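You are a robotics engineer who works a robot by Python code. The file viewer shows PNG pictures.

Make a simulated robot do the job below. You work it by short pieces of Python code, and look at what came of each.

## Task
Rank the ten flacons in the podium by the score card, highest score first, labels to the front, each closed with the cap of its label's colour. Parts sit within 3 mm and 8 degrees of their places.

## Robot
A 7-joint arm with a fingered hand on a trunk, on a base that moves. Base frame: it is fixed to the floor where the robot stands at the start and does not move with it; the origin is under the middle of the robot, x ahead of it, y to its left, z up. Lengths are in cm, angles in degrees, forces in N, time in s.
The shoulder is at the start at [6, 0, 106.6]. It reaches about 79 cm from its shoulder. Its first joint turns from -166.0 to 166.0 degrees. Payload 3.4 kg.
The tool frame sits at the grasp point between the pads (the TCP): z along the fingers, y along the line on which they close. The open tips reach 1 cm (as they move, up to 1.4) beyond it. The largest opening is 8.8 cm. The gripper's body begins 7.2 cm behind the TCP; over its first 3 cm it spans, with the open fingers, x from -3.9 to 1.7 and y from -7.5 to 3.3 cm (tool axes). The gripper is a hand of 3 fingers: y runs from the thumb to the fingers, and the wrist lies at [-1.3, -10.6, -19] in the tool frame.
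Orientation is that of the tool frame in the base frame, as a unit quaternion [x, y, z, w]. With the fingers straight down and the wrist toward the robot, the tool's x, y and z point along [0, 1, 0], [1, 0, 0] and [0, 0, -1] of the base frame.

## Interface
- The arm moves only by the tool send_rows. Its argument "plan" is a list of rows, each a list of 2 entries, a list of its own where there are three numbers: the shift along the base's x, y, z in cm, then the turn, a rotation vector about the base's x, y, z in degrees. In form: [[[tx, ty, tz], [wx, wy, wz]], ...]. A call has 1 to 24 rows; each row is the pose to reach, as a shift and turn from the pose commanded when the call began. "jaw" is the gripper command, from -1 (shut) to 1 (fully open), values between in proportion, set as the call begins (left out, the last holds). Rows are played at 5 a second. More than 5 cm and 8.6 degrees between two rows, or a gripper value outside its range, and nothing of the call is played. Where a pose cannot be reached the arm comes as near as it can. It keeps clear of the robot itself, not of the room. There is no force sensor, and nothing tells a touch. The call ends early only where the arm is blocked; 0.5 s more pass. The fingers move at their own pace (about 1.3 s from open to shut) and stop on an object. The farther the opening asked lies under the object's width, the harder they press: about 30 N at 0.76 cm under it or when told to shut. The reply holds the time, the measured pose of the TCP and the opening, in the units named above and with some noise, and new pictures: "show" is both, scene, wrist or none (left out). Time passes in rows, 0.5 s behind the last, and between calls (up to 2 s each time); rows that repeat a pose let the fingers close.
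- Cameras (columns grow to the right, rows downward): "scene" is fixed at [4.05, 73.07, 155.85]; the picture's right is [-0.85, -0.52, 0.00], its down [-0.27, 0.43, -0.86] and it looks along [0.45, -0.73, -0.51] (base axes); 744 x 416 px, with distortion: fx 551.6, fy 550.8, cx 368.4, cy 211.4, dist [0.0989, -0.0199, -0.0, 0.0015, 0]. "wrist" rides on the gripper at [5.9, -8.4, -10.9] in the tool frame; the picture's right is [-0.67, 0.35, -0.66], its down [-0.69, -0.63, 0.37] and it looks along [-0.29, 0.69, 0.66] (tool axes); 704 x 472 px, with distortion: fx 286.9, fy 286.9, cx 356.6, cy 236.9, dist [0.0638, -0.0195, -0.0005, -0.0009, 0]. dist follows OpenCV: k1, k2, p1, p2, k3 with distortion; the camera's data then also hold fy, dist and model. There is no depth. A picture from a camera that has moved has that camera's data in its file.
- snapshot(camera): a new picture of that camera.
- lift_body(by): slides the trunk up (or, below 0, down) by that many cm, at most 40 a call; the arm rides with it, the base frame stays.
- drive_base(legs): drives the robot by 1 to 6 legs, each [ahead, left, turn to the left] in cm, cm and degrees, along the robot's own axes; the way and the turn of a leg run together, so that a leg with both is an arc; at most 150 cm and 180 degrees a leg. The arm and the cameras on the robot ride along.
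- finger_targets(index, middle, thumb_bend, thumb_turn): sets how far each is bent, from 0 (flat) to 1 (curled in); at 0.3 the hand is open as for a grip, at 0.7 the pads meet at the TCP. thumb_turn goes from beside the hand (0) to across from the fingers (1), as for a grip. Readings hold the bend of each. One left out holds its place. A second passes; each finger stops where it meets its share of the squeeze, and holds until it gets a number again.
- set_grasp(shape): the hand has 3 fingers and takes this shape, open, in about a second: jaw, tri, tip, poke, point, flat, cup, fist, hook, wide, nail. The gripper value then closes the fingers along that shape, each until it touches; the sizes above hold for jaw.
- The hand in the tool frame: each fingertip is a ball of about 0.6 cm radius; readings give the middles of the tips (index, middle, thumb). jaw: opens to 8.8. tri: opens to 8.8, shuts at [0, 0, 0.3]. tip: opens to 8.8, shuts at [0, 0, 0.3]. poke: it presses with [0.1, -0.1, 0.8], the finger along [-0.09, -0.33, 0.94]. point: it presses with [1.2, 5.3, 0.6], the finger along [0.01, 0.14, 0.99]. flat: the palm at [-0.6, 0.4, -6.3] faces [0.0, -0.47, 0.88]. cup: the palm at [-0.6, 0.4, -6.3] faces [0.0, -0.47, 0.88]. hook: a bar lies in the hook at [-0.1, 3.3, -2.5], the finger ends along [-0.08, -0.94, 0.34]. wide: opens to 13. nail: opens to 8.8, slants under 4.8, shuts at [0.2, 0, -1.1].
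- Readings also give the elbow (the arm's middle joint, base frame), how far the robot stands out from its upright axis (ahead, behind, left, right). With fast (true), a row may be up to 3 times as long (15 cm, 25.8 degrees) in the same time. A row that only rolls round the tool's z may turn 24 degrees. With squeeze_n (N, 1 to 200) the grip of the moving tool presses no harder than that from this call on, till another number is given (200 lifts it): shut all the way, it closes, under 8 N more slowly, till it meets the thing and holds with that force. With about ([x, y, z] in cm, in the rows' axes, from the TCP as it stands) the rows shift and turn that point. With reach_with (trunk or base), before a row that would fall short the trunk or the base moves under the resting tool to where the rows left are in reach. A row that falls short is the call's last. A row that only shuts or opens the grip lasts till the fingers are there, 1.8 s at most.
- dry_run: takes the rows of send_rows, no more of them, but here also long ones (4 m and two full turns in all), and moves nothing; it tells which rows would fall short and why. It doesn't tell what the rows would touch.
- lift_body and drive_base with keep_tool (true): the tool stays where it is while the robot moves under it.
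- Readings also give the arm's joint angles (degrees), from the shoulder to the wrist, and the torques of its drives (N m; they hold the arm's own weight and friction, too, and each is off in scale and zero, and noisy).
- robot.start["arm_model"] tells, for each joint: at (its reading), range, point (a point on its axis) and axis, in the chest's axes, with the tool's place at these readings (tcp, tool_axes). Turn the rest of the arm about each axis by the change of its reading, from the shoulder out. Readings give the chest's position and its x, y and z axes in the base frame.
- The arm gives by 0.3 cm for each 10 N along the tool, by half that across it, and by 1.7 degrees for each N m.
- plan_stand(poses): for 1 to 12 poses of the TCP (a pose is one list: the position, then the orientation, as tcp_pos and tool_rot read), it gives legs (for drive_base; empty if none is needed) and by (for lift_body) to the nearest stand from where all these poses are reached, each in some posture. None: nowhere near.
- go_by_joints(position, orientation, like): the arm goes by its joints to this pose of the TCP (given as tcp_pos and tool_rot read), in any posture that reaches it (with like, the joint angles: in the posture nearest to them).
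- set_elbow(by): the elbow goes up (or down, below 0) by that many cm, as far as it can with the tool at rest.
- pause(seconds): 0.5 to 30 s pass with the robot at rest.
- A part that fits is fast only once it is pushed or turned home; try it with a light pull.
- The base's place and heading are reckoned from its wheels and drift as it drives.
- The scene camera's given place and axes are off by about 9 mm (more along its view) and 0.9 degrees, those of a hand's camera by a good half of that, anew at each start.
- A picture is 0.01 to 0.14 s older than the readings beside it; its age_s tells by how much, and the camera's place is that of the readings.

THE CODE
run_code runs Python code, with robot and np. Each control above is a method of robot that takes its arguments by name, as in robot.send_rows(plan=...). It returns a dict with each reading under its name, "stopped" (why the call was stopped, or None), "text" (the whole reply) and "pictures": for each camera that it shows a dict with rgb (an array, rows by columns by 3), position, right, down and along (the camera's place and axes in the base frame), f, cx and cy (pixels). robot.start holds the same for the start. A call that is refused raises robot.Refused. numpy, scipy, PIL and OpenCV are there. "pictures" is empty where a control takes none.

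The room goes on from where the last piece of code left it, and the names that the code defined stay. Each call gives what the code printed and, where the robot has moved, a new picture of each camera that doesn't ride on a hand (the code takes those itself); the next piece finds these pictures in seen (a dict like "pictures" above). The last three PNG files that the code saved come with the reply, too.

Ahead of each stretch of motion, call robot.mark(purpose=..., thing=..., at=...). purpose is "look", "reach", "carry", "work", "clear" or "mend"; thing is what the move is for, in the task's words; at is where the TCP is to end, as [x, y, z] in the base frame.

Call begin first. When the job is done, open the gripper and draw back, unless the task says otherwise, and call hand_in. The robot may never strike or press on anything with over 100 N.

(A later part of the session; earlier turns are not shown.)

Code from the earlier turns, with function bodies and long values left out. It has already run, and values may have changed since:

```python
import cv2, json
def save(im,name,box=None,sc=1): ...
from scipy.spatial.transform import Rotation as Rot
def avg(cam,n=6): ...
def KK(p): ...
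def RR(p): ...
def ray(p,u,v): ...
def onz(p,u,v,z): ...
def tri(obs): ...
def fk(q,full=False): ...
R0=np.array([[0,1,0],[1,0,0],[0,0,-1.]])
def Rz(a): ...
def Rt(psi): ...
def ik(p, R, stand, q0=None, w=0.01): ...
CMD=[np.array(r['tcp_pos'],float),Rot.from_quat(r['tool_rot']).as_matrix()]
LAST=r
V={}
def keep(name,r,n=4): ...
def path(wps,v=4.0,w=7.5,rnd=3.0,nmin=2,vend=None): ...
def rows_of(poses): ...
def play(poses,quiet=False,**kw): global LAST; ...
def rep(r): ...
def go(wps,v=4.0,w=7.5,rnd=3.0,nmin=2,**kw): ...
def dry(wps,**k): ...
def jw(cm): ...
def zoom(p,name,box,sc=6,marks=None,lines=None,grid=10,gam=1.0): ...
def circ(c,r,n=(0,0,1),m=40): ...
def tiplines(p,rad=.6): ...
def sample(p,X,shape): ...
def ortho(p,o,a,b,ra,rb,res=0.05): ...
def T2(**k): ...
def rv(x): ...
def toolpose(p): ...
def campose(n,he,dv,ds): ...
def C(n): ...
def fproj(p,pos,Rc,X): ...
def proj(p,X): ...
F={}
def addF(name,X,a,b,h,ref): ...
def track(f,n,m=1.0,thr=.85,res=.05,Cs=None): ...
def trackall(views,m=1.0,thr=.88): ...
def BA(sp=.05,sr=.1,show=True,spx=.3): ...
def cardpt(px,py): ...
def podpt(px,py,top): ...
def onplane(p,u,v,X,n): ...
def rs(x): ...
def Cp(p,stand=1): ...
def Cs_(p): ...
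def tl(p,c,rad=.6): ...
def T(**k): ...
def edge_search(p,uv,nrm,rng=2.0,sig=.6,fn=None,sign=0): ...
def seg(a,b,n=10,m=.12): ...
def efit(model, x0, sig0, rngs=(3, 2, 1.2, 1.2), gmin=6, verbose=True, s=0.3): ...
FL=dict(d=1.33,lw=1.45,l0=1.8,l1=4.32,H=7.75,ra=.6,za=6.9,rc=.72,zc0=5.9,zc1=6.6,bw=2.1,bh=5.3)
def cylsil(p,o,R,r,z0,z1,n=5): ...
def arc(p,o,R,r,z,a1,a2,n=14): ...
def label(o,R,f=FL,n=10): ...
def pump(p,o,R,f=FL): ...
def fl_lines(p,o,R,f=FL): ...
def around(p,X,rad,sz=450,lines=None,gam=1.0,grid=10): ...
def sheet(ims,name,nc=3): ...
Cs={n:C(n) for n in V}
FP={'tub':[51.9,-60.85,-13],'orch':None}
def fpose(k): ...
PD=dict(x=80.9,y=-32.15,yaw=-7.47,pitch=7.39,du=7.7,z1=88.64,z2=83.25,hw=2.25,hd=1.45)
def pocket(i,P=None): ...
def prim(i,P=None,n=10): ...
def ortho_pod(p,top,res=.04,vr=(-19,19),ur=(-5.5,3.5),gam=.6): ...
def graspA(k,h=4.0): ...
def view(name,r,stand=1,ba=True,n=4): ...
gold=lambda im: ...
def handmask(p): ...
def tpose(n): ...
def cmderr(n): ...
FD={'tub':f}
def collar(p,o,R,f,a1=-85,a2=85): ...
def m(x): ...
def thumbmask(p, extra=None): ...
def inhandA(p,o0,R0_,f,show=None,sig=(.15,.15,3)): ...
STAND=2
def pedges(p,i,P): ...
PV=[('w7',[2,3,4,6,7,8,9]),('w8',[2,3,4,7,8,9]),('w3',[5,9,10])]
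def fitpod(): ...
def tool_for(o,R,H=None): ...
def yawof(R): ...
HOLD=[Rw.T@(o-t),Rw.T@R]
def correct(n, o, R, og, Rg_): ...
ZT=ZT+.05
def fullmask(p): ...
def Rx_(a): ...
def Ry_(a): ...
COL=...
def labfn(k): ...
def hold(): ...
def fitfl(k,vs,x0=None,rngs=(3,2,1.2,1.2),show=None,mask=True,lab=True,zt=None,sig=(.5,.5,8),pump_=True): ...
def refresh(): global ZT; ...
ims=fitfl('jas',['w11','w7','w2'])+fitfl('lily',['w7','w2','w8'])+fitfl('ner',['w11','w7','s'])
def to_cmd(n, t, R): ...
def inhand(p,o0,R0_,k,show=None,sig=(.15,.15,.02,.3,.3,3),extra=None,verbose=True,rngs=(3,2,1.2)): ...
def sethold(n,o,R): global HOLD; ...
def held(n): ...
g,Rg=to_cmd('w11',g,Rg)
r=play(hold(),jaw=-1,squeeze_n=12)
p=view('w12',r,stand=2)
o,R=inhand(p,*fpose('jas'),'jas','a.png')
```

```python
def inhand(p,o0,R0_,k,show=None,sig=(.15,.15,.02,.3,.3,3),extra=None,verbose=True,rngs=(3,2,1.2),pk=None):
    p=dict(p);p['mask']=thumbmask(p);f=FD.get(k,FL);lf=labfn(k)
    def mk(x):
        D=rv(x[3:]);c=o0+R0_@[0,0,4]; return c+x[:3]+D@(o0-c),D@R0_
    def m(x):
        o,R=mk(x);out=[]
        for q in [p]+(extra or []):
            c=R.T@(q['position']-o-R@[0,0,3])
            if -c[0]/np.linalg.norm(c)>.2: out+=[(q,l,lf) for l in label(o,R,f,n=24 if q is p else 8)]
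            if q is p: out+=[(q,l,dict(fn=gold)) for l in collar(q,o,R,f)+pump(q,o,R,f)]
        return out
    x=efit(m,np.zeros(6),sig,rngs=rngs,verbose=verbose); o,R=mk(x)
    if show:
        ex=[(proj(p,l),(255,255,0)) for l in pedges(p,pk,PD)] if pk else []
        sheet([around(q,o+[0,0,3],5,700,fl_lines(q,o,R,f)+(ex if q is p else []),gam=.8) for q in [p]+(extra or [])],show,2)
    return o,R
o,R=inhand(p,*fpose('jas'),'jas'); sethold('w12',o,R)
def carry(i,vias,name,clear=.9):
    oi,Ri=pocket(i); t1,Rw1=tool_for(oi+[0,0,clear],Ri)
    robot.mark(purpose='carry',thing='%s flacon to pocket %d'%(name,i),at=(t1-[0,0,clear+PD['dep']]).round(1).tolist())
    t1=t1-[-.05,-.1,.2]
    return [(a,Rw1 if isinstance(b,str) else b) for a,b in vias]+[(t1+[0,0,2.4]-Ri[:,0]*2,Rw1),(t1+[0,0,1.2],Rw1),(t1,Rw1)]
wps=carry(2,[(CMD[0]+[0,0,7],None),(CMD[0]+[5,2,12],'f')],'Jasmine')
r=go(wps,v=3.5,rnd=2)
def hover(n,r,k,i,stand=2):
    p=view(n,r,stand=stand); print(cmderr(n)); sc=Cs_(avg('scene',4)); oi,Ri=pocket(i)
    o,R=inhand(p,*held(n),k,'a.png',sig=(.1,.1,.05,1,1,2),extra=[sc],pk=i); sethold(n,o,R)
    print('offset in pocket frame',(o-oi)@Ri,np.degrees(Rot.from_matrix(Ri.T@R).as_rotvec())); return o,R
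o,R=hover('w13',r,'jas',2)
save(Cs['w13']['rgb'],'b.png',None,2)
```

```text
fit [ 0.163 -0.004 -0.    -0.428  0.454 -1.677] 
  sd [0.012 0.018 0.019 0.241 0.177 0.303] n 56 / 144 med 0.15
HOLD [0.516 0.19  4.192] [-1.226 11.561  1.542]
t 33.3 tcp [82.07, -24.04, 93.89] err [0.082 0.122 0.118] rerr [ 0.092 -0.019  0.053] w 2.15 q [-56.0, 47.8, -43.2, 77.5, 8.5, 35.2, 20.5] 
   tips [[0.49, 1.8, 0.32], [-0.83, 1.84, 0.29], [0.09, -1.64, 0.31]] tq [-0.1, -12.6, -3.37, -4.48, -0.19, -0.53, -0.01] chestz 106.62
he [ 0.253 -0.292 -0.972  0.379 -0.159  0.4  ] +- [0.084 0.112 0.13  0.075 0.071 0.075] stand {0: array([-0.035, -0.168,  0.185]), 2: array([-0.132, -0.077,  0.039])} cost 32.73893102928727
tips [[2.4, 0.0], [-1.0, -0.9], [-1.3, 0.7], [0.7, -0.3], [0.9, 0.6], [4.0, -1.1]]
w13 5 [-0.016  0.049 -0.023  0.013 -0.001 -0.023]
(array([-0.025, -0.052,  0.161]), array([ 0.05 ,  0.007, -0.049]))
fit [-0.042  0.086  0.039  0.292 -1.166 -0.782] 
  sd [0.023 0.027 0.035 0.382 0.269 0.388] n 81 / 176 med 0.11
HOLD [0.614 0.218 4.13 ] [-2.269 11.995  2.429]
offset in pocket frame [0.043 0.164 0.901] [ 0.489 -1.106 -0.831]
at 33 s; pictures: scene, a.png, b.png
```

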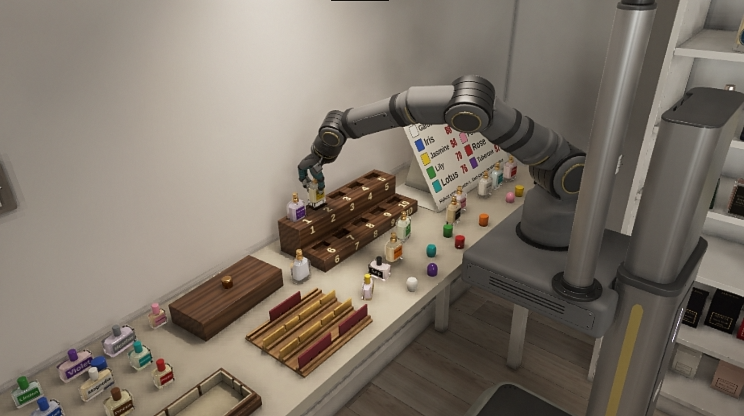

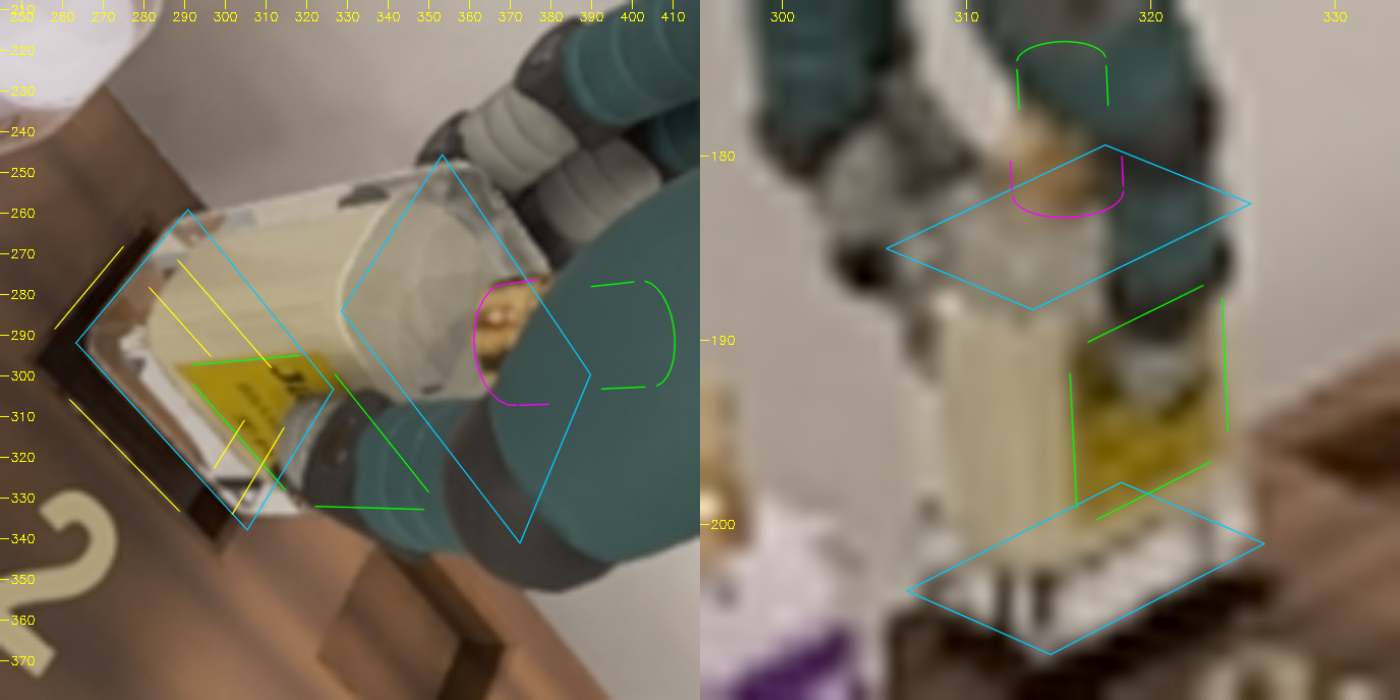

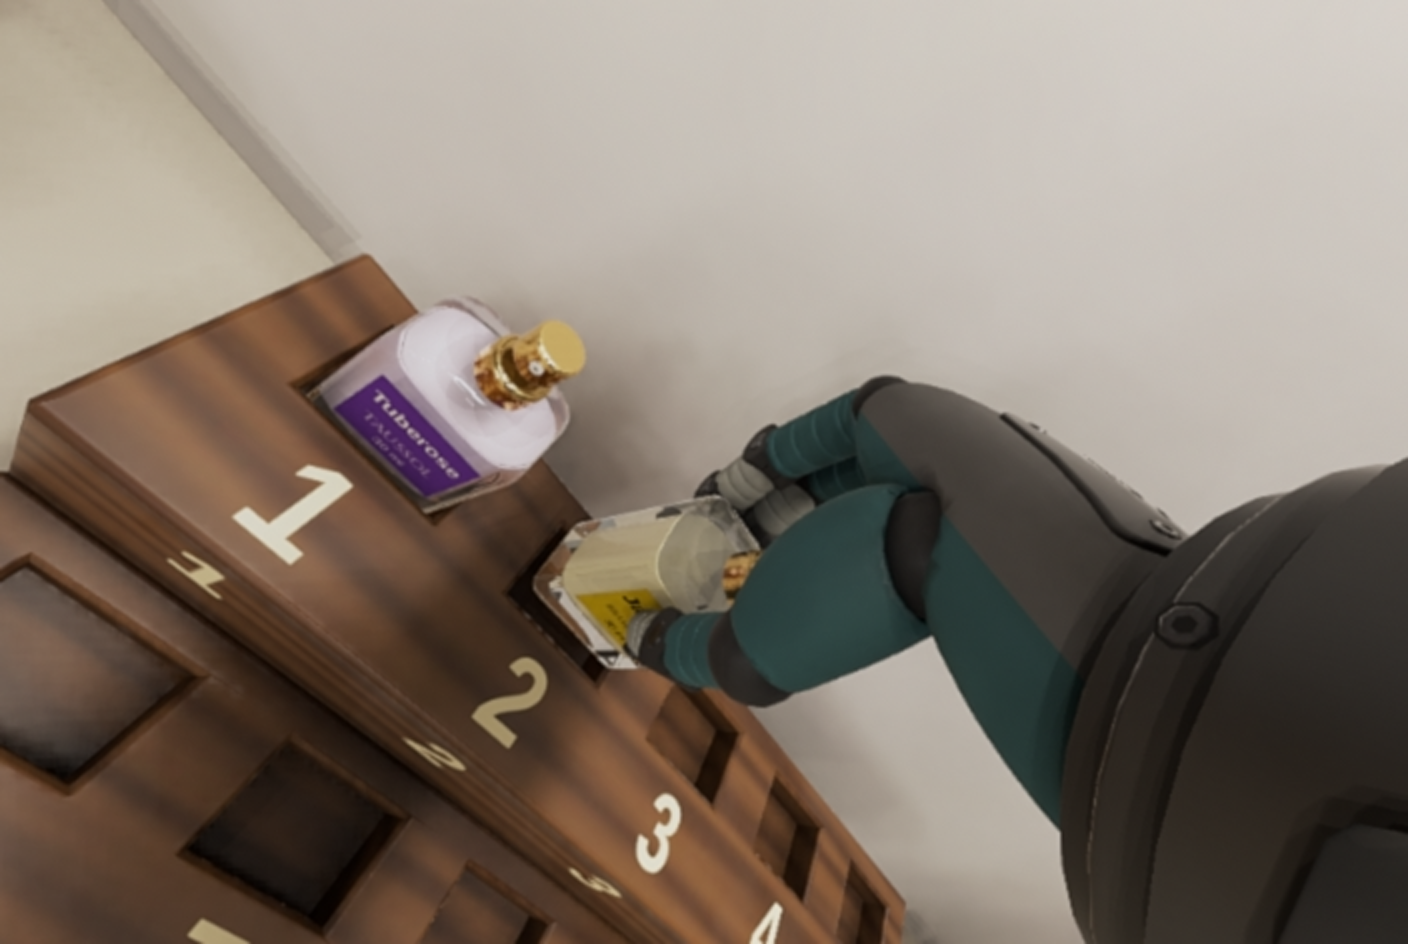

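```python
_view=view
def view(name,r,stand=None,ba=True,n=4):
    p=_view(name,r,stand or STAND,ba,n); refresh(); return Cs[name]
def fitpod():
    ks=['x','y','yaw','pitch','du','hw','hd','ch','dep']
    def m(x):
        P=dict(PD);P.update(zip(ks,x)); return [(Cs[n],l,dict(gmin=3)) for n,ii in PV for i in ii for l in pedges(Cs[n],i,P)]
    x=efit(m,[PD[k] for k in ks],[.3,.3,.5,.05,.2,.1,.1,.05,.3],rngs=(1.5,1,1),verbose=False); PD.update(zip(ks,x))
def refresh():
    global ZT
    Cs.update({k:C(k) for k in V})
    PD['z1']=np.mean([F['t%d'%i]['X'][2] for i in range(1,6)]);PD['z2']=np.mean([F['t%d'%i]['X'][2] for i in range(6,11)]); ZT=PD['z2']-3.53
    fitpod(); print('ZT %.3f pod %.3f %.3f %.2f'%(ZT,PD['x'],PD['y'],PD['yaw']))
PV.append(('w13',[3,4]))
refresh()
def insert(n,nn,o,R,k,i,frac=.6,extra=0.03):
    oi,Ri=pocket(i); e=Rot.from_matrix(Ri.T@R).as_rotvec(); print('offset',(o-oi)@Ri)
    Rgo=Ri@Rot.from_rotvec(e*[1-frac,1-frac,0]).as_matrix()
    tg,Rg=correct(n,o,R,oi-[0,0,PD['dep']+extra],Rgo); h=(o-oi)[2]+PD['dep']
    r=go([(tg+[0,0,h-.45],Rg),(tg,Rg)],v=.8,rnd=.3)
    p=view(nn,r); print(cmderr(nn)); sc=Cs_(avg('scene',4)); oi,Ri=pocket(i)
    o,R=inhand(p,*held(nn),k,'a.png',sig=(.1,.1,.1,1,1,2),extra=[sc],pk=i)
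    print('offset in pocket frame',(o-oi)@Ri,np.degrees(Rot.from_matrix(Ri.T@R).as_rotvec())); return o,R
o,R=insert('w13','w14',o,R,'jas',2)
```

```text
ZT 80.029 pod 81.001 -31.892 -7.45
offset [0.08  0.142 0.804]
t 34.7 tcp [81.92, -24.23, 91.66] err [-0.018  0.048  0.156] rerr [0.039 0.349 0.001] w 2.17 q [-54.8, 49.5, -41.4, 78.2, 9.1, 33.1, 19.7] 
   tips [[0.49, 1.8, 0.32], [-0.83, 1.84, 0.29], [0.09, -1.64, 0.31]] tq [0.17, -11.21, -3.12, -4.31, -0.15, -0.34, 0.06] chestz 106.62
he [ 0.268 -0.302 -0.963  0.343 -0.149  0.395] +- [0.083 0.111 0.127 0.073 0.07  0.074] stand {0: array([-0.062, -0.175,  0.192]), 2: array([-0.118, -0.055,  0.02 ])} cost 36.02793756901828
tips [[2.6, 0.2], [-0.8, -0.7], [-1.1, 0.8], [1.0, -0.1], [1.2, 0.8], [4.4, -0.9]]
w14 6 [-0.041 -0.044 -0.079  0.015 -0.015 -0.019]
ZT 80.032 pod 81.015 -31.864 -7.46
(array([-0.111, -0.079,  0.265]), array([0.148, 0.21 , 0.024]))
fit [-0.01   0.056  0.021 -0.071 -0.34  -0.676] 
  sd [0.028 0.032 0.044 0.401 0.276 0.369] n 84 / 176 med 0.11
offset in pocket frame [-0.1   -0.016 -1.355] [ 0.239 -0.577 -0.597]
at 35 s; pictures: scene, a.png
```

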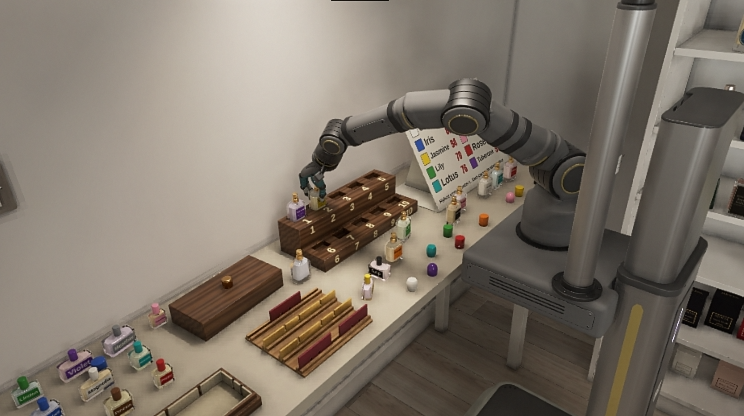

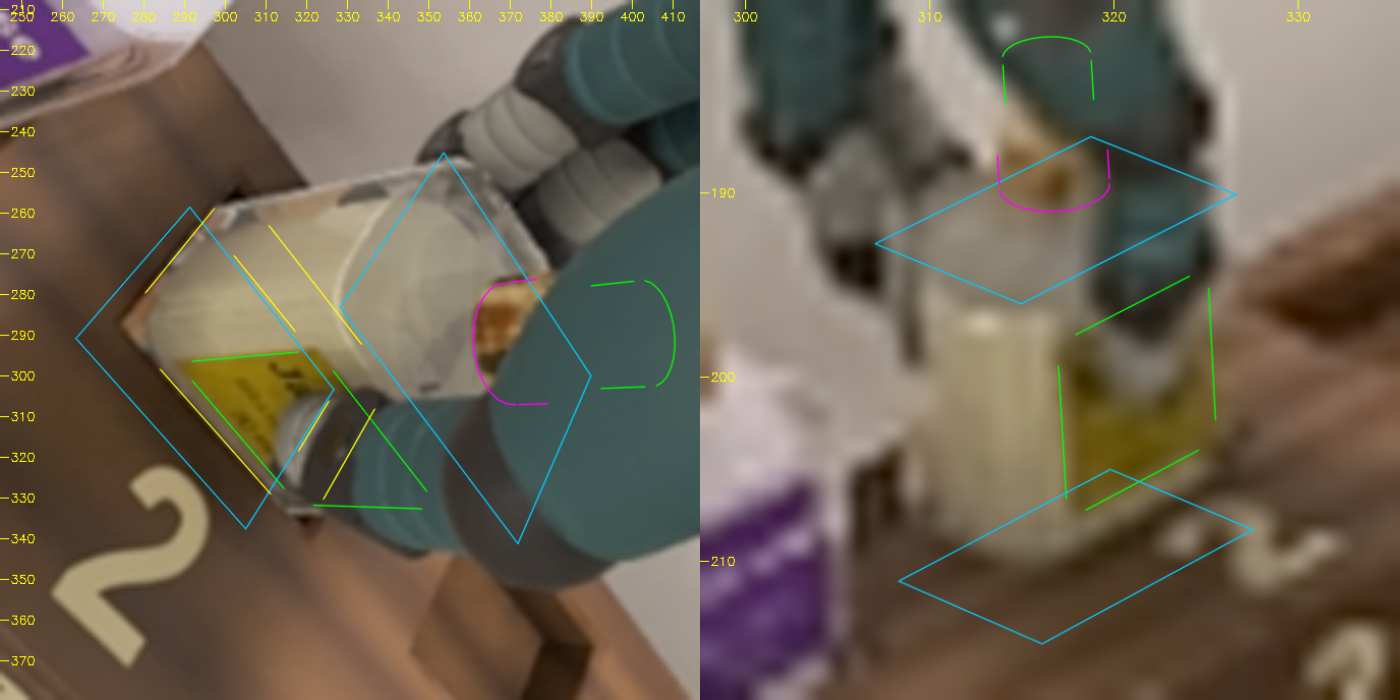

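```python
ims=fitfl('rose',['w1','w3','w4'])+fitfl('lotus',['w1','w4','w5'])
sheet(ims,'a.png')
def release(name,w=4.2):
    robot.mark(purpose='clear',thing=name,at=(CMD[0]+[0,0,6]).round(1).tolist())
    return play(hold(),jaw=jw(w),quiet=True)
g,Rg=graspA('rose')
wps=[(CMD[0]+[0,0,7],None),([63,-42,99],Rt(-8)),([54,-68,96],Rg),(g+[0,0,8.5],Rg),(g+[0,0,5.2],Rg)]
dry(wps)
release('Jasmine flacon')
robot.mark(purpose='reach',thing='Rose flacon',at=g.round(1).tolist())
r=go(wps,v=4.5,rnd=2.5)
p=view('w15',r); print(cmderr('w15'))
save(p['rgb'],'b.png',None,2)
```

```text
fit [ 50.863 -81.838 -12.594   1.696   4.296   1.385   1.375   7.766] 
  sd [0.022 0.016 0.367 0.021 0.027 0.017 0.022 0.017] n 105 / 234 med 0.21
fit [ 52.547 -74.784  -7.806   1.683   4.277   1.349   1.364   7.762] 
  sd [0.023 0.015 0.33  0.021 0.018 0.015 0.023 0.018] n 121 / 234 med 0.22
every row is in reach
fingertips at the last pose, as now bent (base frame): [[52.7, -81.7, 89.3], [52.4, -83.0, 89.3], [49.3, -81.3, 89.3]]
t 41.1 tcp [50.75, -81.81, 89.5] err [-0.135 -0.07  -0.032] rerr [0.089 0.072 0.254] w 4.13 q [-66.5, -70.9, -103.4, 91.2, -51.8, 43.8, -31.6] 
   tips [[0.48, 2.73, 0.3], [-0.89, 2.65, 0.18], [-0.01, -2.79, 0.28]] tq [-0.34, 10.71, 5.84, -1.75, 0.11, -0.44, 0.08] chestz 106.61
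he [ 0.263 -0.297 -0.964  0.347 -0.143  0.397] +- [0.082 0.11  0.125 0.07  0.061 0.071] stand {0: array([-0.052, -0.181,  0.191]), 2: array([-0.121, -0.059,  0.014])} cost 36.14218190718385
tips [[2.6, 0.2], [-0.8, -0.8], [-1.1, 0.8], [0.9, -0.1], [1.1, 0.8], [4.3, -0.8]]
w15 5 [-0.003 -0.008  0.005  0.005 -0.007 -0.009]
ZT 80.036 pod 81.011 -31.875 -7.47
(array([-0.17 , -0.079,  0.156]), array([0.171, 0.198, 0.185]))
at 41 s; pictures: scene, a.png, b.png
```

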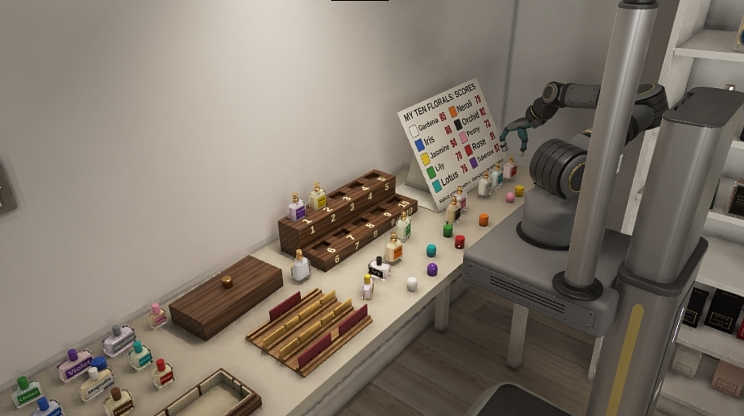

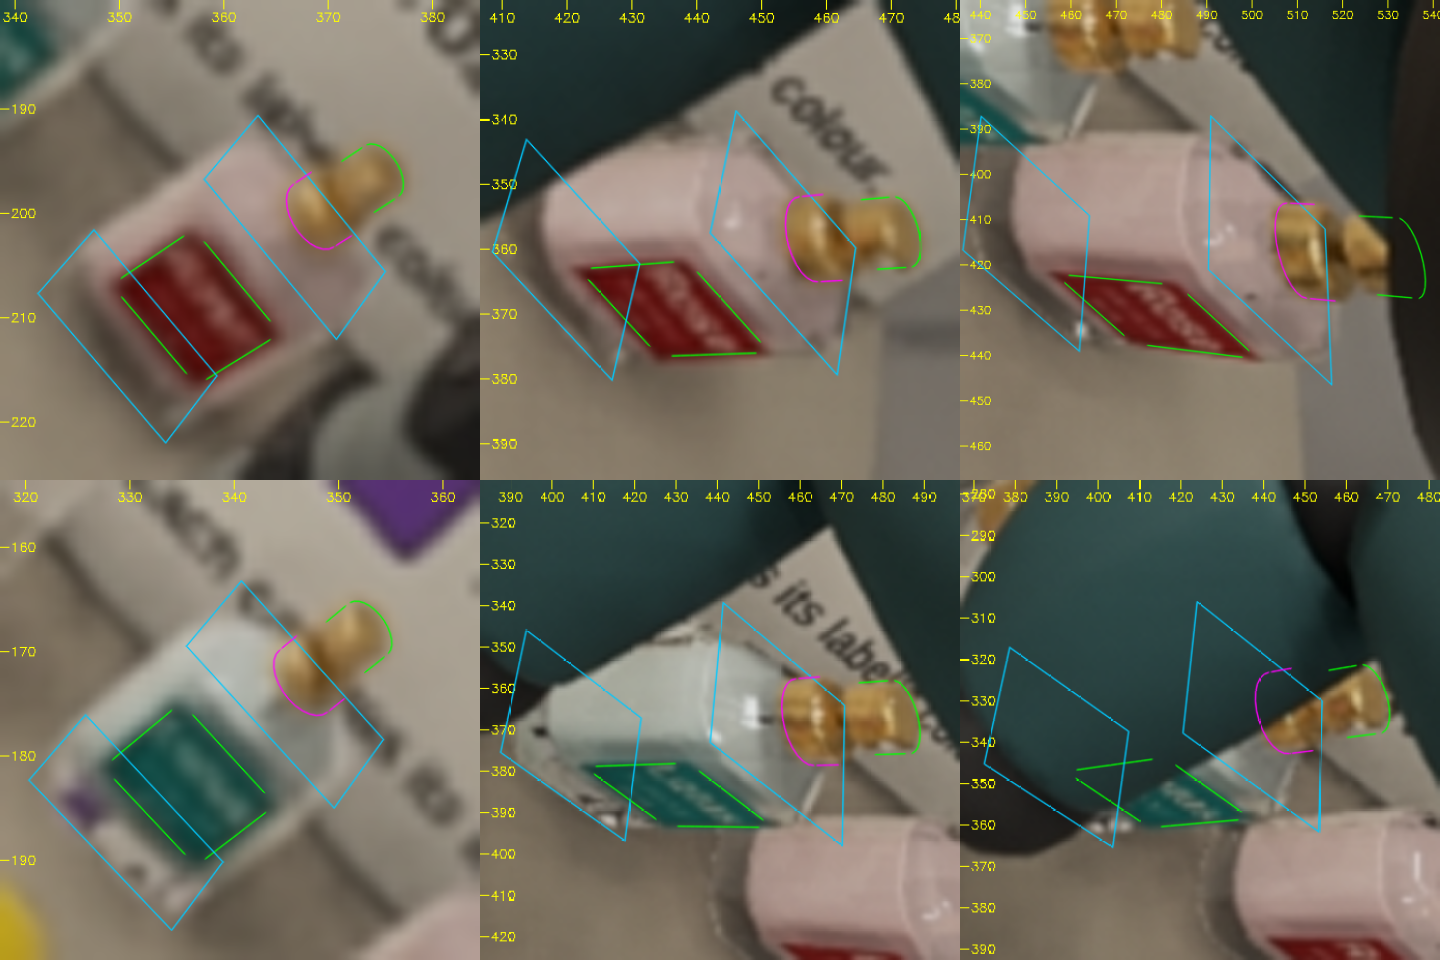

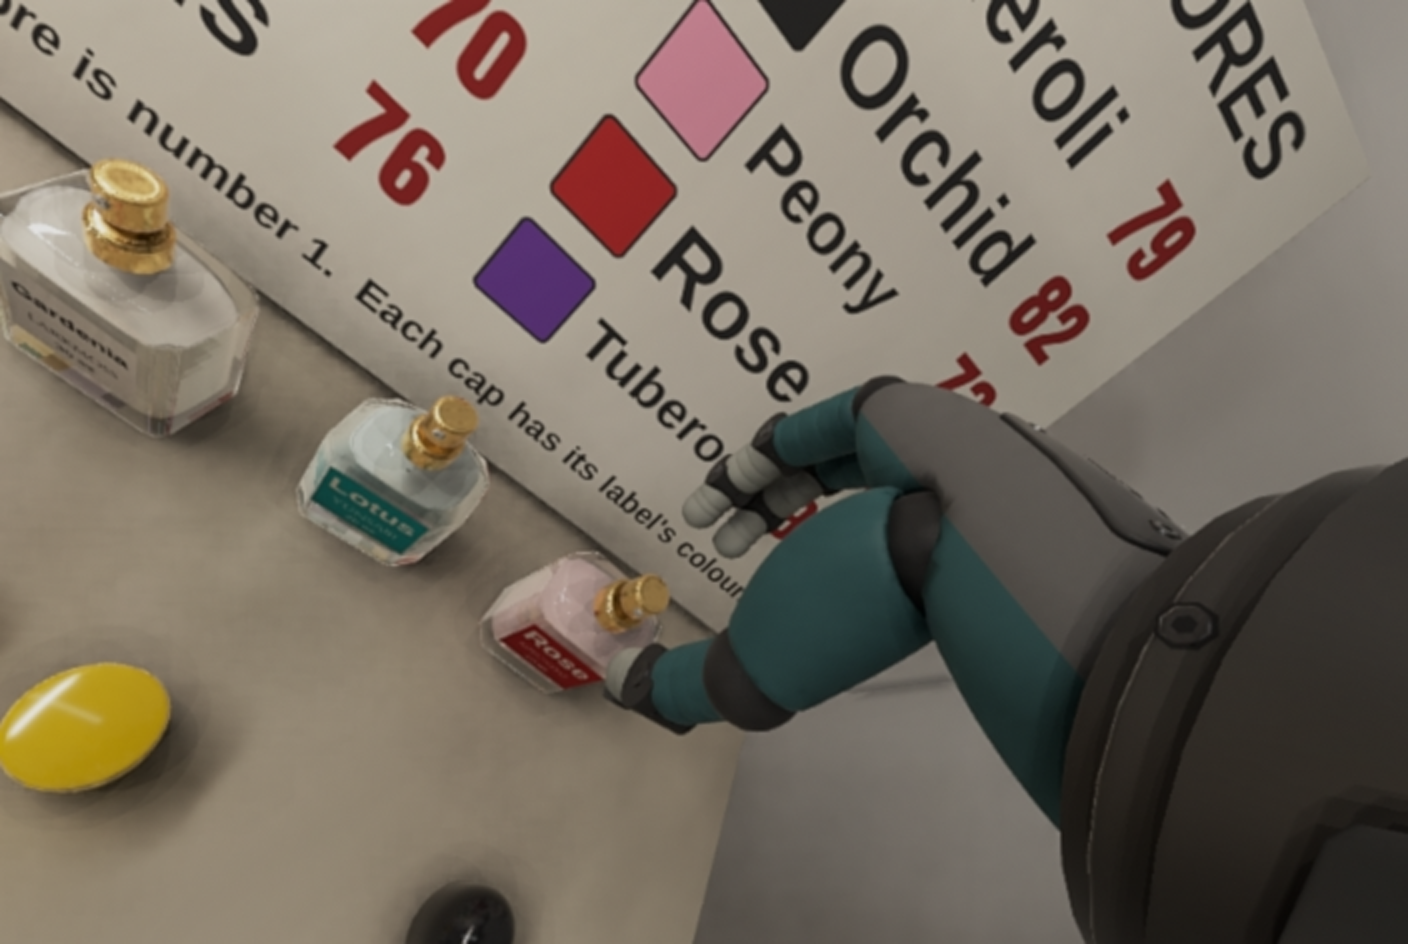

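```python
print(LAST['elbow'])
old=FP['rose'].copy()
ims=fitfl('rose',['w15','w1','w3'])+fitfl('lotus',['w15','w1','w4'])+fitfl('gard',['w15','w1','w3'],x0=[53.3,-67.3,-5])
sheet(ims,'b.png')
assert np.linalg.norm(FP['rose'][:2]-old[:2])<.4
def grab(k,n,nn,g,Rg,sq=12):
    g,Rg=to_cmd(n,g,Rg)
    r=go([(g+[0,0,3],Rg),(g,Rg)],v=2,rnd=1,quiet=True)
    r=play(hold(),jaw=-1,squeeze_n=sq)
    p=view(nn,r); print(cmderr(nn))
    o,R=inhand(p,*fpose(k),k,'a.png'); sethold(nn,o,R)
g,Rg=graspA('rose')
grab('rose','w15','w16',g,Rg)
```

```text
[17.06, -60.96, 114.54]
fit [ 50.876 -81.845 -12.559   1.767   4.324   1.434   1.379   7.796] 
  sd [0.006 0.006 0.304 0.024 0.022 0.009 0.01  0.011] n 156 / 234 med 0.18
fit [ 52.612 -74.774  -6.479   1.687   4.298   1.432   1.413   7.702] 
  sd [0.007 0.004 0.176 0.018 0.015 0.004 0.009 0.012] n 193 / 234 med 0.24
fit [ 53.319 -67.362 -10.989   1.115   4.234   1.55    1.345   7.73 ] 
  sd [0.008 0.006 0.224 0.026 0.023 0.01  0.011 0.013] n 130 / 234 med 0.21
t 44.2 tcp [51.24, -81.76, 84.19] err [ 0.172 -0.092  0.01 ] rerr [-0.008  0.055 -0.079] w 2.34 q [-69.5, -72.5, -111.6, 91.4, -50.6, 35.5, -34.3] 
   tips [[0.53, 1.75, 0.28], [-1.03, 1.82, 0.35], [-0.06, -1.65, 0.24]] tq [0.01, 10.61, 6.23, -2.03, 0.2, -0.43, 0.04] chestz 106.79
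few features 2
ZT 80.036 pod 81.011 -31.875 -7.47
(array([-0.033,  0.   ,  0.215]), array([ 0.063,  0.108, -0.025]))
fit [ 0.057 -0.067  0.015 -0.046  0.906 -2.423] 
  sd [0.011 0.014 0.019 0.218 0.162 0.349] n 57 / 144 med 0.1
HOLD [-0.27  -0.115  4.344] [ 0.987 -0.16   2.213]
at 44 s; pictures: scene, b.png, a.png
```

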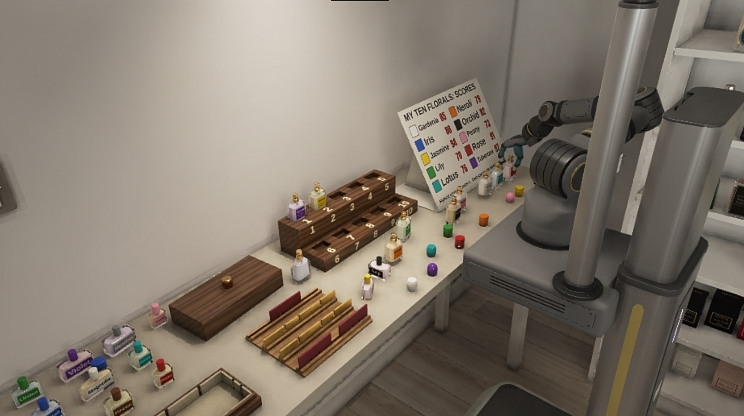

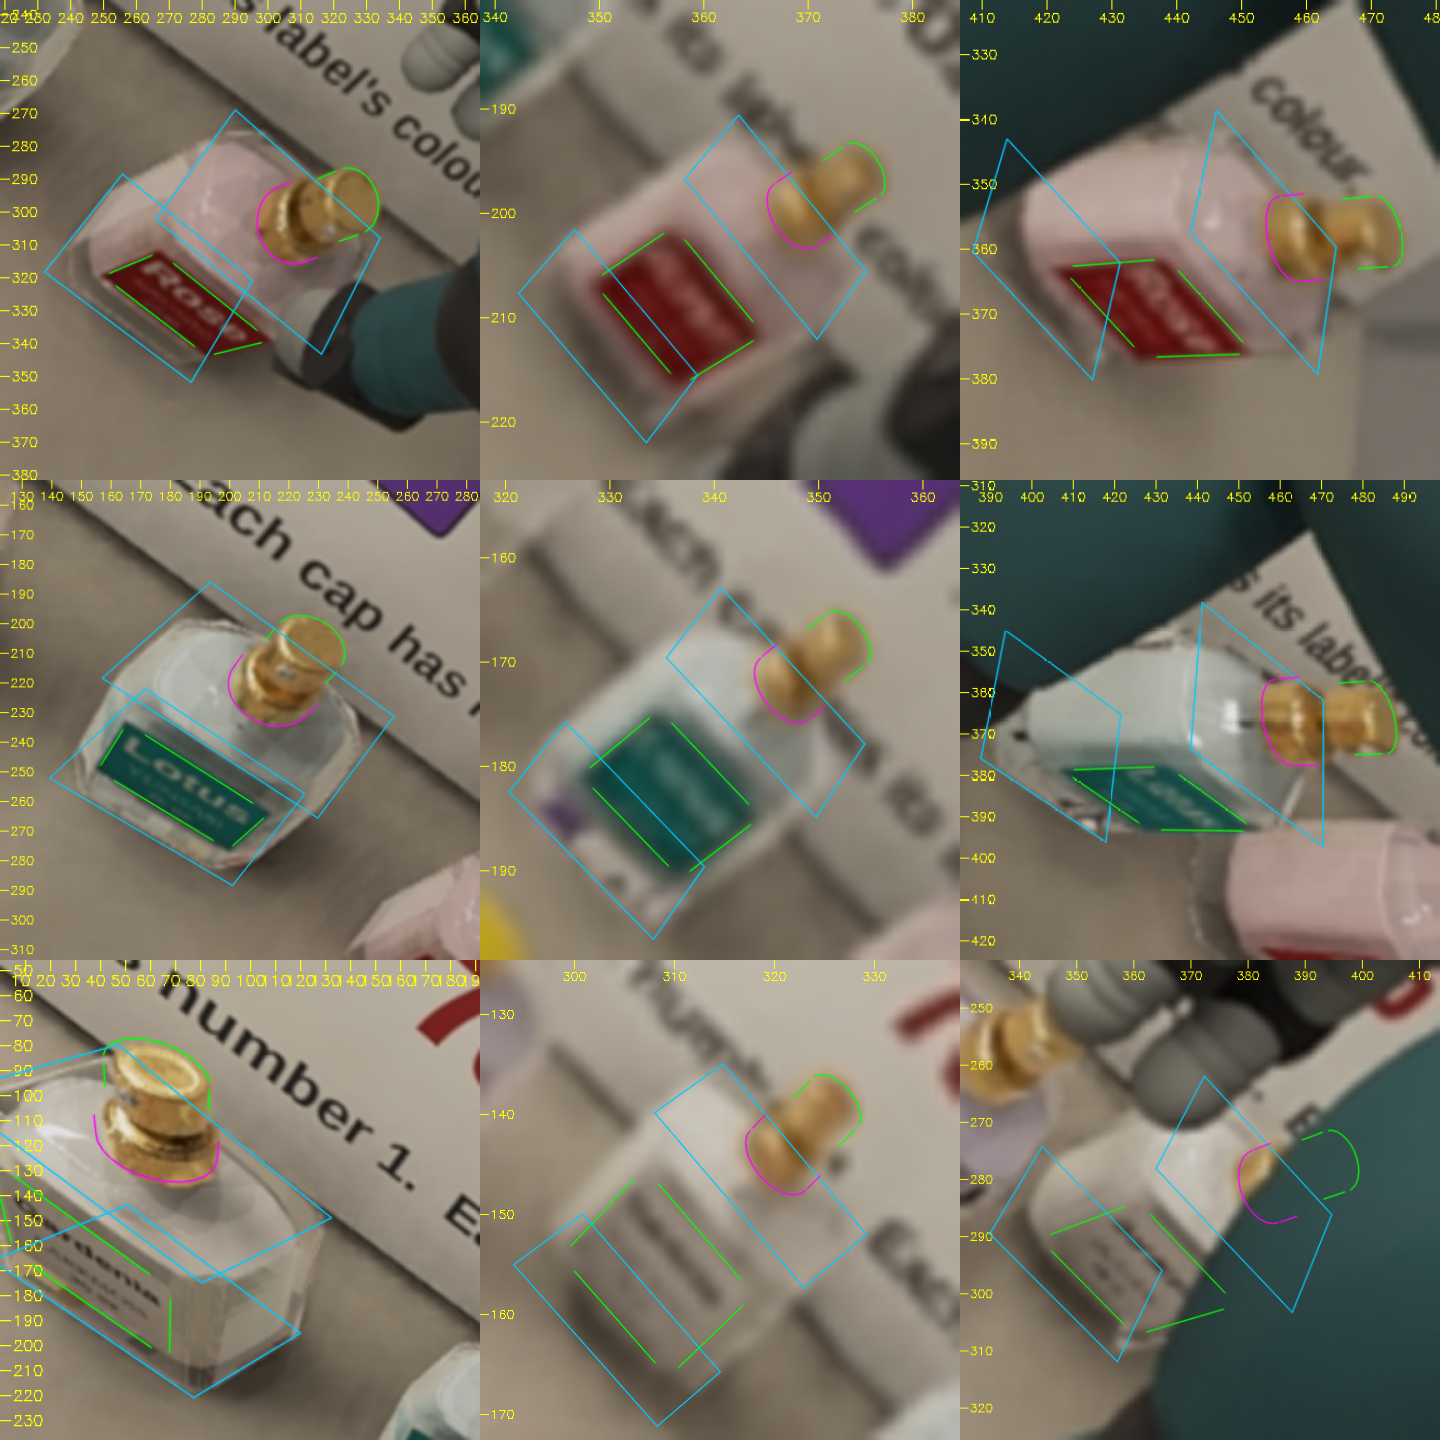

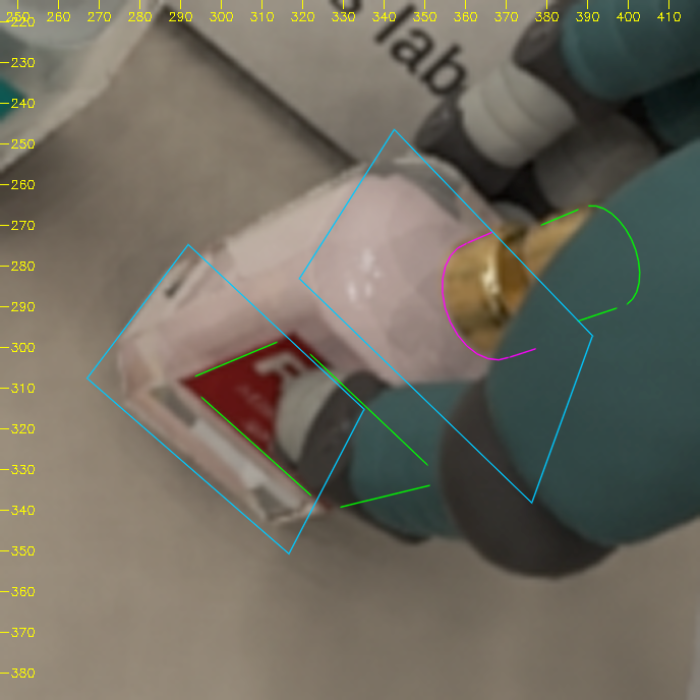

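```python
wps=carry(3,[(CMD[0]+[0,0,7],None),([52,-76,95.5],None),([56,-62,97],'f'),([64,-43,98],'f')],'Rose')
dry(wps)
r=go(wps,v=4,rnd=2.5)
o,R=hover('w17',r,'rose',3)
print(r['elbow'])
```

```text
every row is in reach
fingertips at the last pose, as now bent (base frame): [[82.9, -31.2, 93.8], [82.8, -32.7, 93.8], [79.4, -31.4, 93.9]]
t 49.4 tcp [81.22, -31.4, 93.98] err [ 0.095  0.121 -0.039] rerr [-0.094  0.027 -0.008] w 2.27 q [-47.3, 37.2, -41.6, 93.7, 36.0, 22.1, -11.7] 
   tips [[0.53, 1.75, 0.28], [-0.99, 1.64, 0.3], [-0.06, -1.65, 0.24]] tq [0.27, -10.98, -2.5, -4.67, 0.07, -0.63, 0.0] chestz 106.6
he [ 0.286 -0.353 -1.034  0.34  -0.136  0.367] +- [0.08  0.105 0.119 0.066 0.059 0.067] stand {0: array([-0.061, -0.183,  0.183]), 2: array([-0.13 , -0.06 ,  0.014])} cost 38.427138206570206
tips [[2.4, 0.4], [-1.0, -0.6], [-1.2, 1.0], [0.7, -0.0], [1.2, 0.3], [4.5, -1.7]]
w17 5 [-0.022 -0.069  0.017 -0.013  0.016  0.025]
ZT 80.105 pod 80.964 -31.814 -7.45
(array([-0.008,  0.066,  0.081]), array([-0.009, -0.001, -0.021]))
fit [-0.043 -0.002  0.056  0.479  0.029  0.995] 
  sd [0.022 0.02  0.036 0.307 0.214 0.414] n 86 / 176 med 0.14
HOLD [-0.243 -0.162  4.287] [1.07  0.322 1.222]
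offset in pocket frame [0.025 0.14  0.766] [0.463 0.088 0.951]
[41.88, -28.09, 125.89]
at 49 s; pictures: scene, a.png
```

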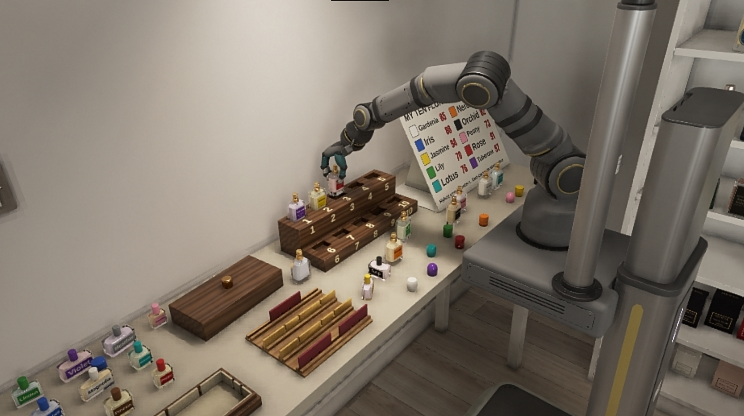

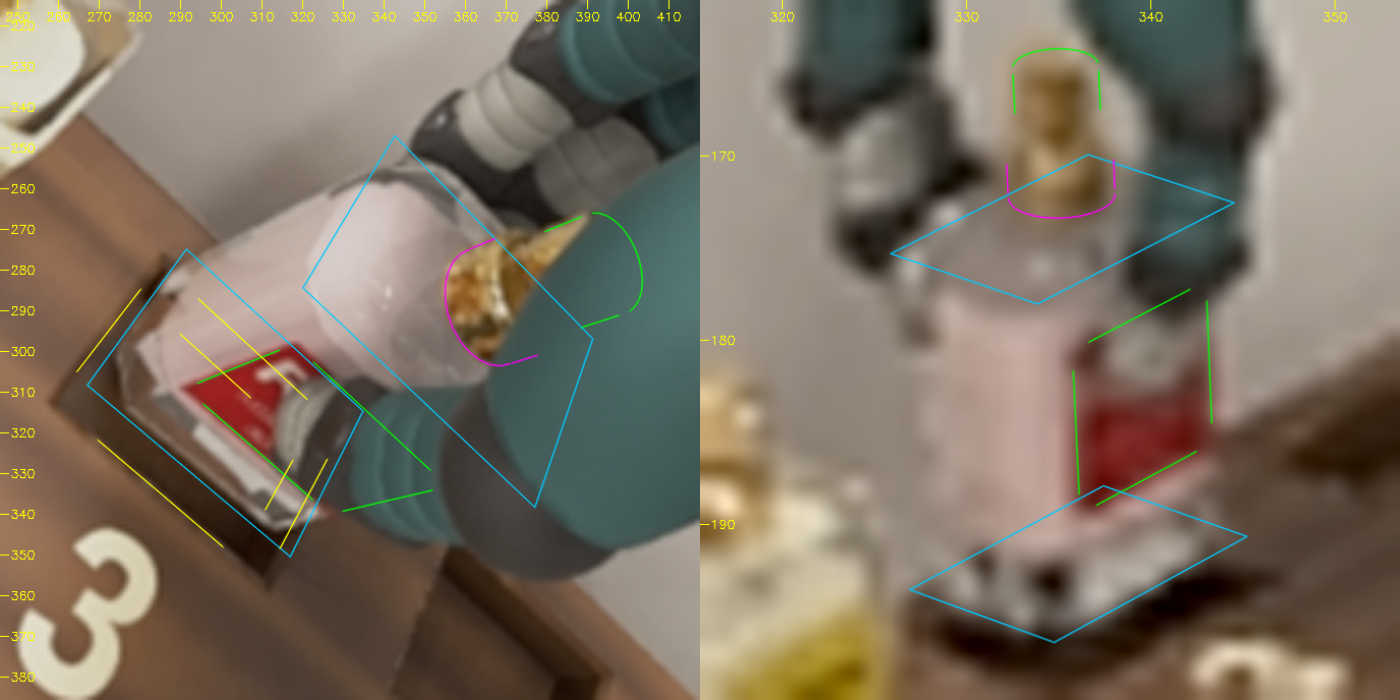

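```python
o,R=insert('w17','w18',o,R,'rose',3,extra=.08)
# Iris: look at what is known so far
X=np.array([74.2,-7,ZT+4])
sheet([around(Cs[n],X,6,600,gam=1.2) for n in ('w0','s')]+[zoom(Cs['w7'],None,(0,0,100,100),6),zoom(Cs['w9'],None,(0,350,100,450),6)],'b.png',2)
```

```text
offset [0.025 0.14  0.766]
t 50.8 tcp [81.08, -31.71, 91.94] err [-0.005 -0.073  0.201] rerr [ 0.189 -0.121 -0.113] w 2.27 q [-47.0, 39.6, -41.2, 94.9, 40.1, 19.4, -13.8] 
   tips [[0.53, 1.75, 0.28], [-0.99, 1.64, 0.3], [-0.06, -1.65, 0.24]] tq [0.47, -10.39, -2.55, -4.4, 0.09, -0.62, -0.02] chestz 106.75
he [ 0.293 -0.357 -1.044  0.345 -0.13   0.369] +- [0.08  0.103 0.117 0.064 0.058 0.066] stand {0: array([-0.059, -0.183,  0.185]), 2: array([-0.118, -0.051,  0.001])} cost 40.05407444269728
tips [[2.4, 0.5], [-1.0, -0.5], [-1.2, 1.1], [0.7, 0.1], [1.3, 0.3], [4.6, -1.7]]
w18 5 [ 0.016 -0.019  0.023  0.046  0.002 -0.048]
ZT 80.113 pod 80.955 -31.806 -7.45
(array([-0.059, -0.05 ,  0.332]), array([ 0.125, -0.073, -0.157]))
fit [-0.023  0.009  0.03   0.394  0.237 -0.506] 
  sd [0.028 0.025 0.046 0.327 0.248 0.408] n 85 / 176 med 0.13
offset in pocket frame [-0.065 -0.086 -1.241] [ 0.687  0.266 -0.641]
at 51 s; pictures: scene, a.png, b.png
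```

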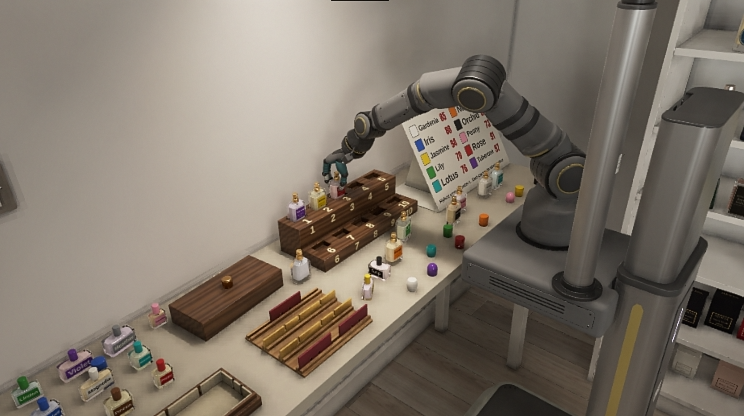

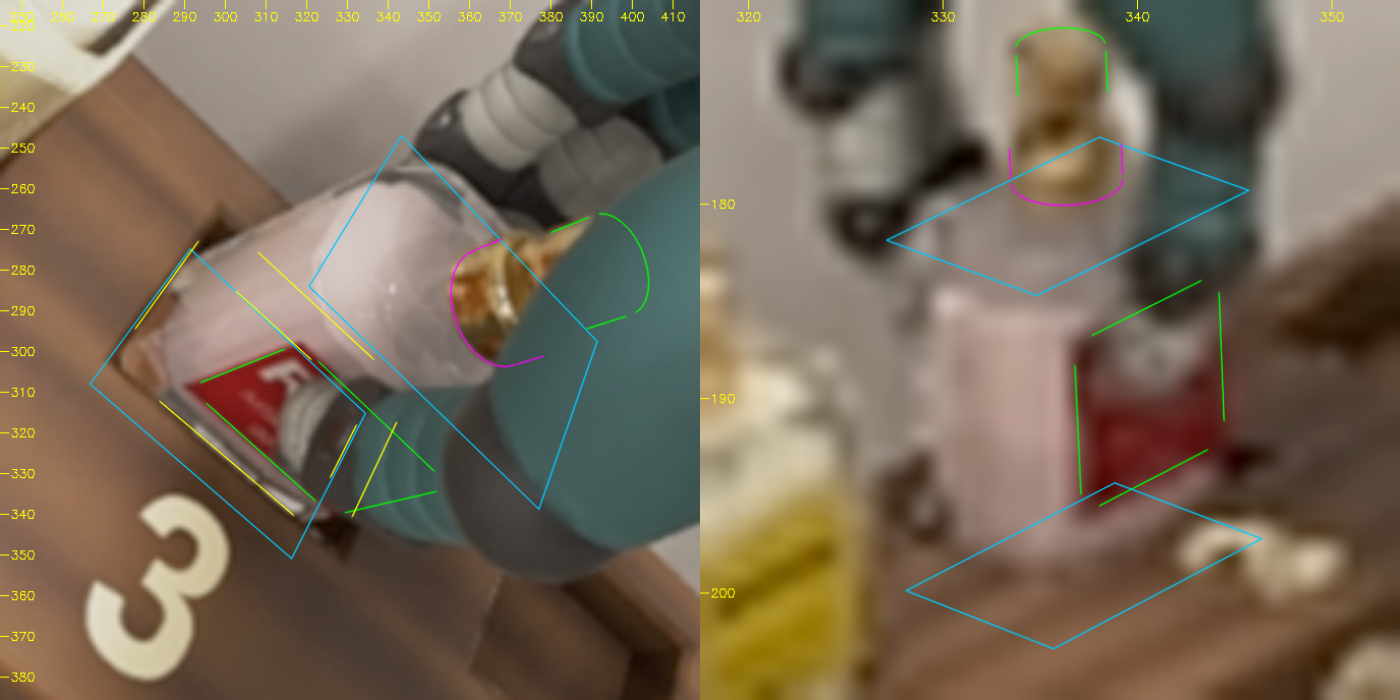

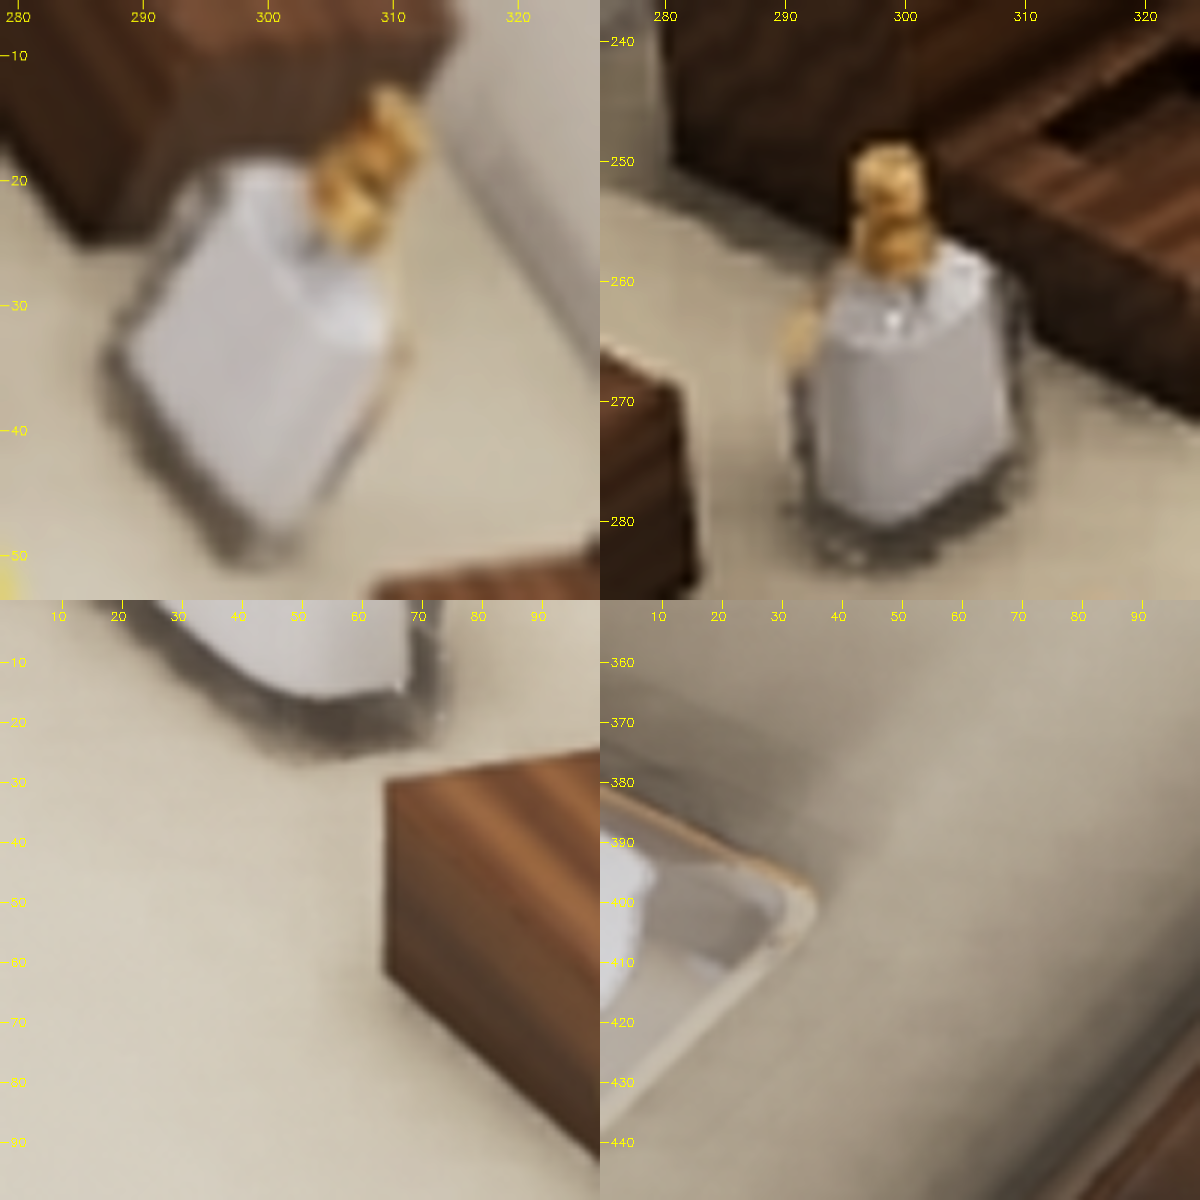

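```python
o3,Rp=pocket(3)
for ua,ub,uc in [((515.5,20),(650,232.5),(470,402.5)),((507,110),(600,245),(440,402))]:
    rows=[]
    A=np.zeros((2,2));b=np.zeros(2)
    for n,u in (('s',ua),('w1',ub),('w2',uc)):
        o_,d=ray(Cs[n],*u);d=d[:2]/np.linalg.norm(d[:2]);M=np.eye(2)-np.outer(d,d);A+=M;b+=M@o_[:2]
    X=np.linalg.solve(A,b);print(X,(np.r_[X,0]-o3)@Rp)
p=Cs['w9']
for a,b in (((0,381.5),(30,396.5)),((32,407),(0,438))):
    A,B=onz(p,*a,ZT+5.3),onz(p,*b,ZT+5.3);print(A,B,np.degrees(np.arctan2(*(B-A)[[1,0]])))
def m(x):
    o=np.array([x[0],x[1],ZT]);R=np.eye(3);out=[]
    for p in (Cs['w0'],Cs['s']): out+=[(p,l,dict(fn=gold)) for l in pump(p,o,R)]
    return out
x=efit(m,[74.2,-7],[.5,.5]); FP['iris']=np.r_[x,165]
ims=[around(Cs[n],fpose('iris')[0]+[0,0,3],5,480,fl_lines(Cs[n],*fpose('iris'))[4:],gam=1.2) for n in ('w0','s')]+[zoom(Cs['w9'],None,(0,352,120,472),4,lines=fl_lines(Cs['w9'],*fpose('iris'))[4:])]
sheet(ims,'a.png')
sheet([zoom(Cs['s'],None,(470,0,570,140),5),zoom(Cs['w1'],None,(590,170,690,310),5),zoom(Cs['w2'],None,(420,330,520,470),5)],'b.png')
```

```text
[  74.159 -141.944] [   7.546 -110.089  -89.053]
[  72.554 -139.628] [   5.654 -108.001  -89.053]
[75.286 -7.329 85.413] [75.153 -8.592 85.413] -96.01291778891733
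[74.848 -8.937 85.413] [73.618 -8.815 85.413] 174.30643315138641
fit [73.984 -6.551] 
  sd [0.022 0.017] n 47 / 48 med 0.17
at 51 s; pictures: a.png, b.png
```

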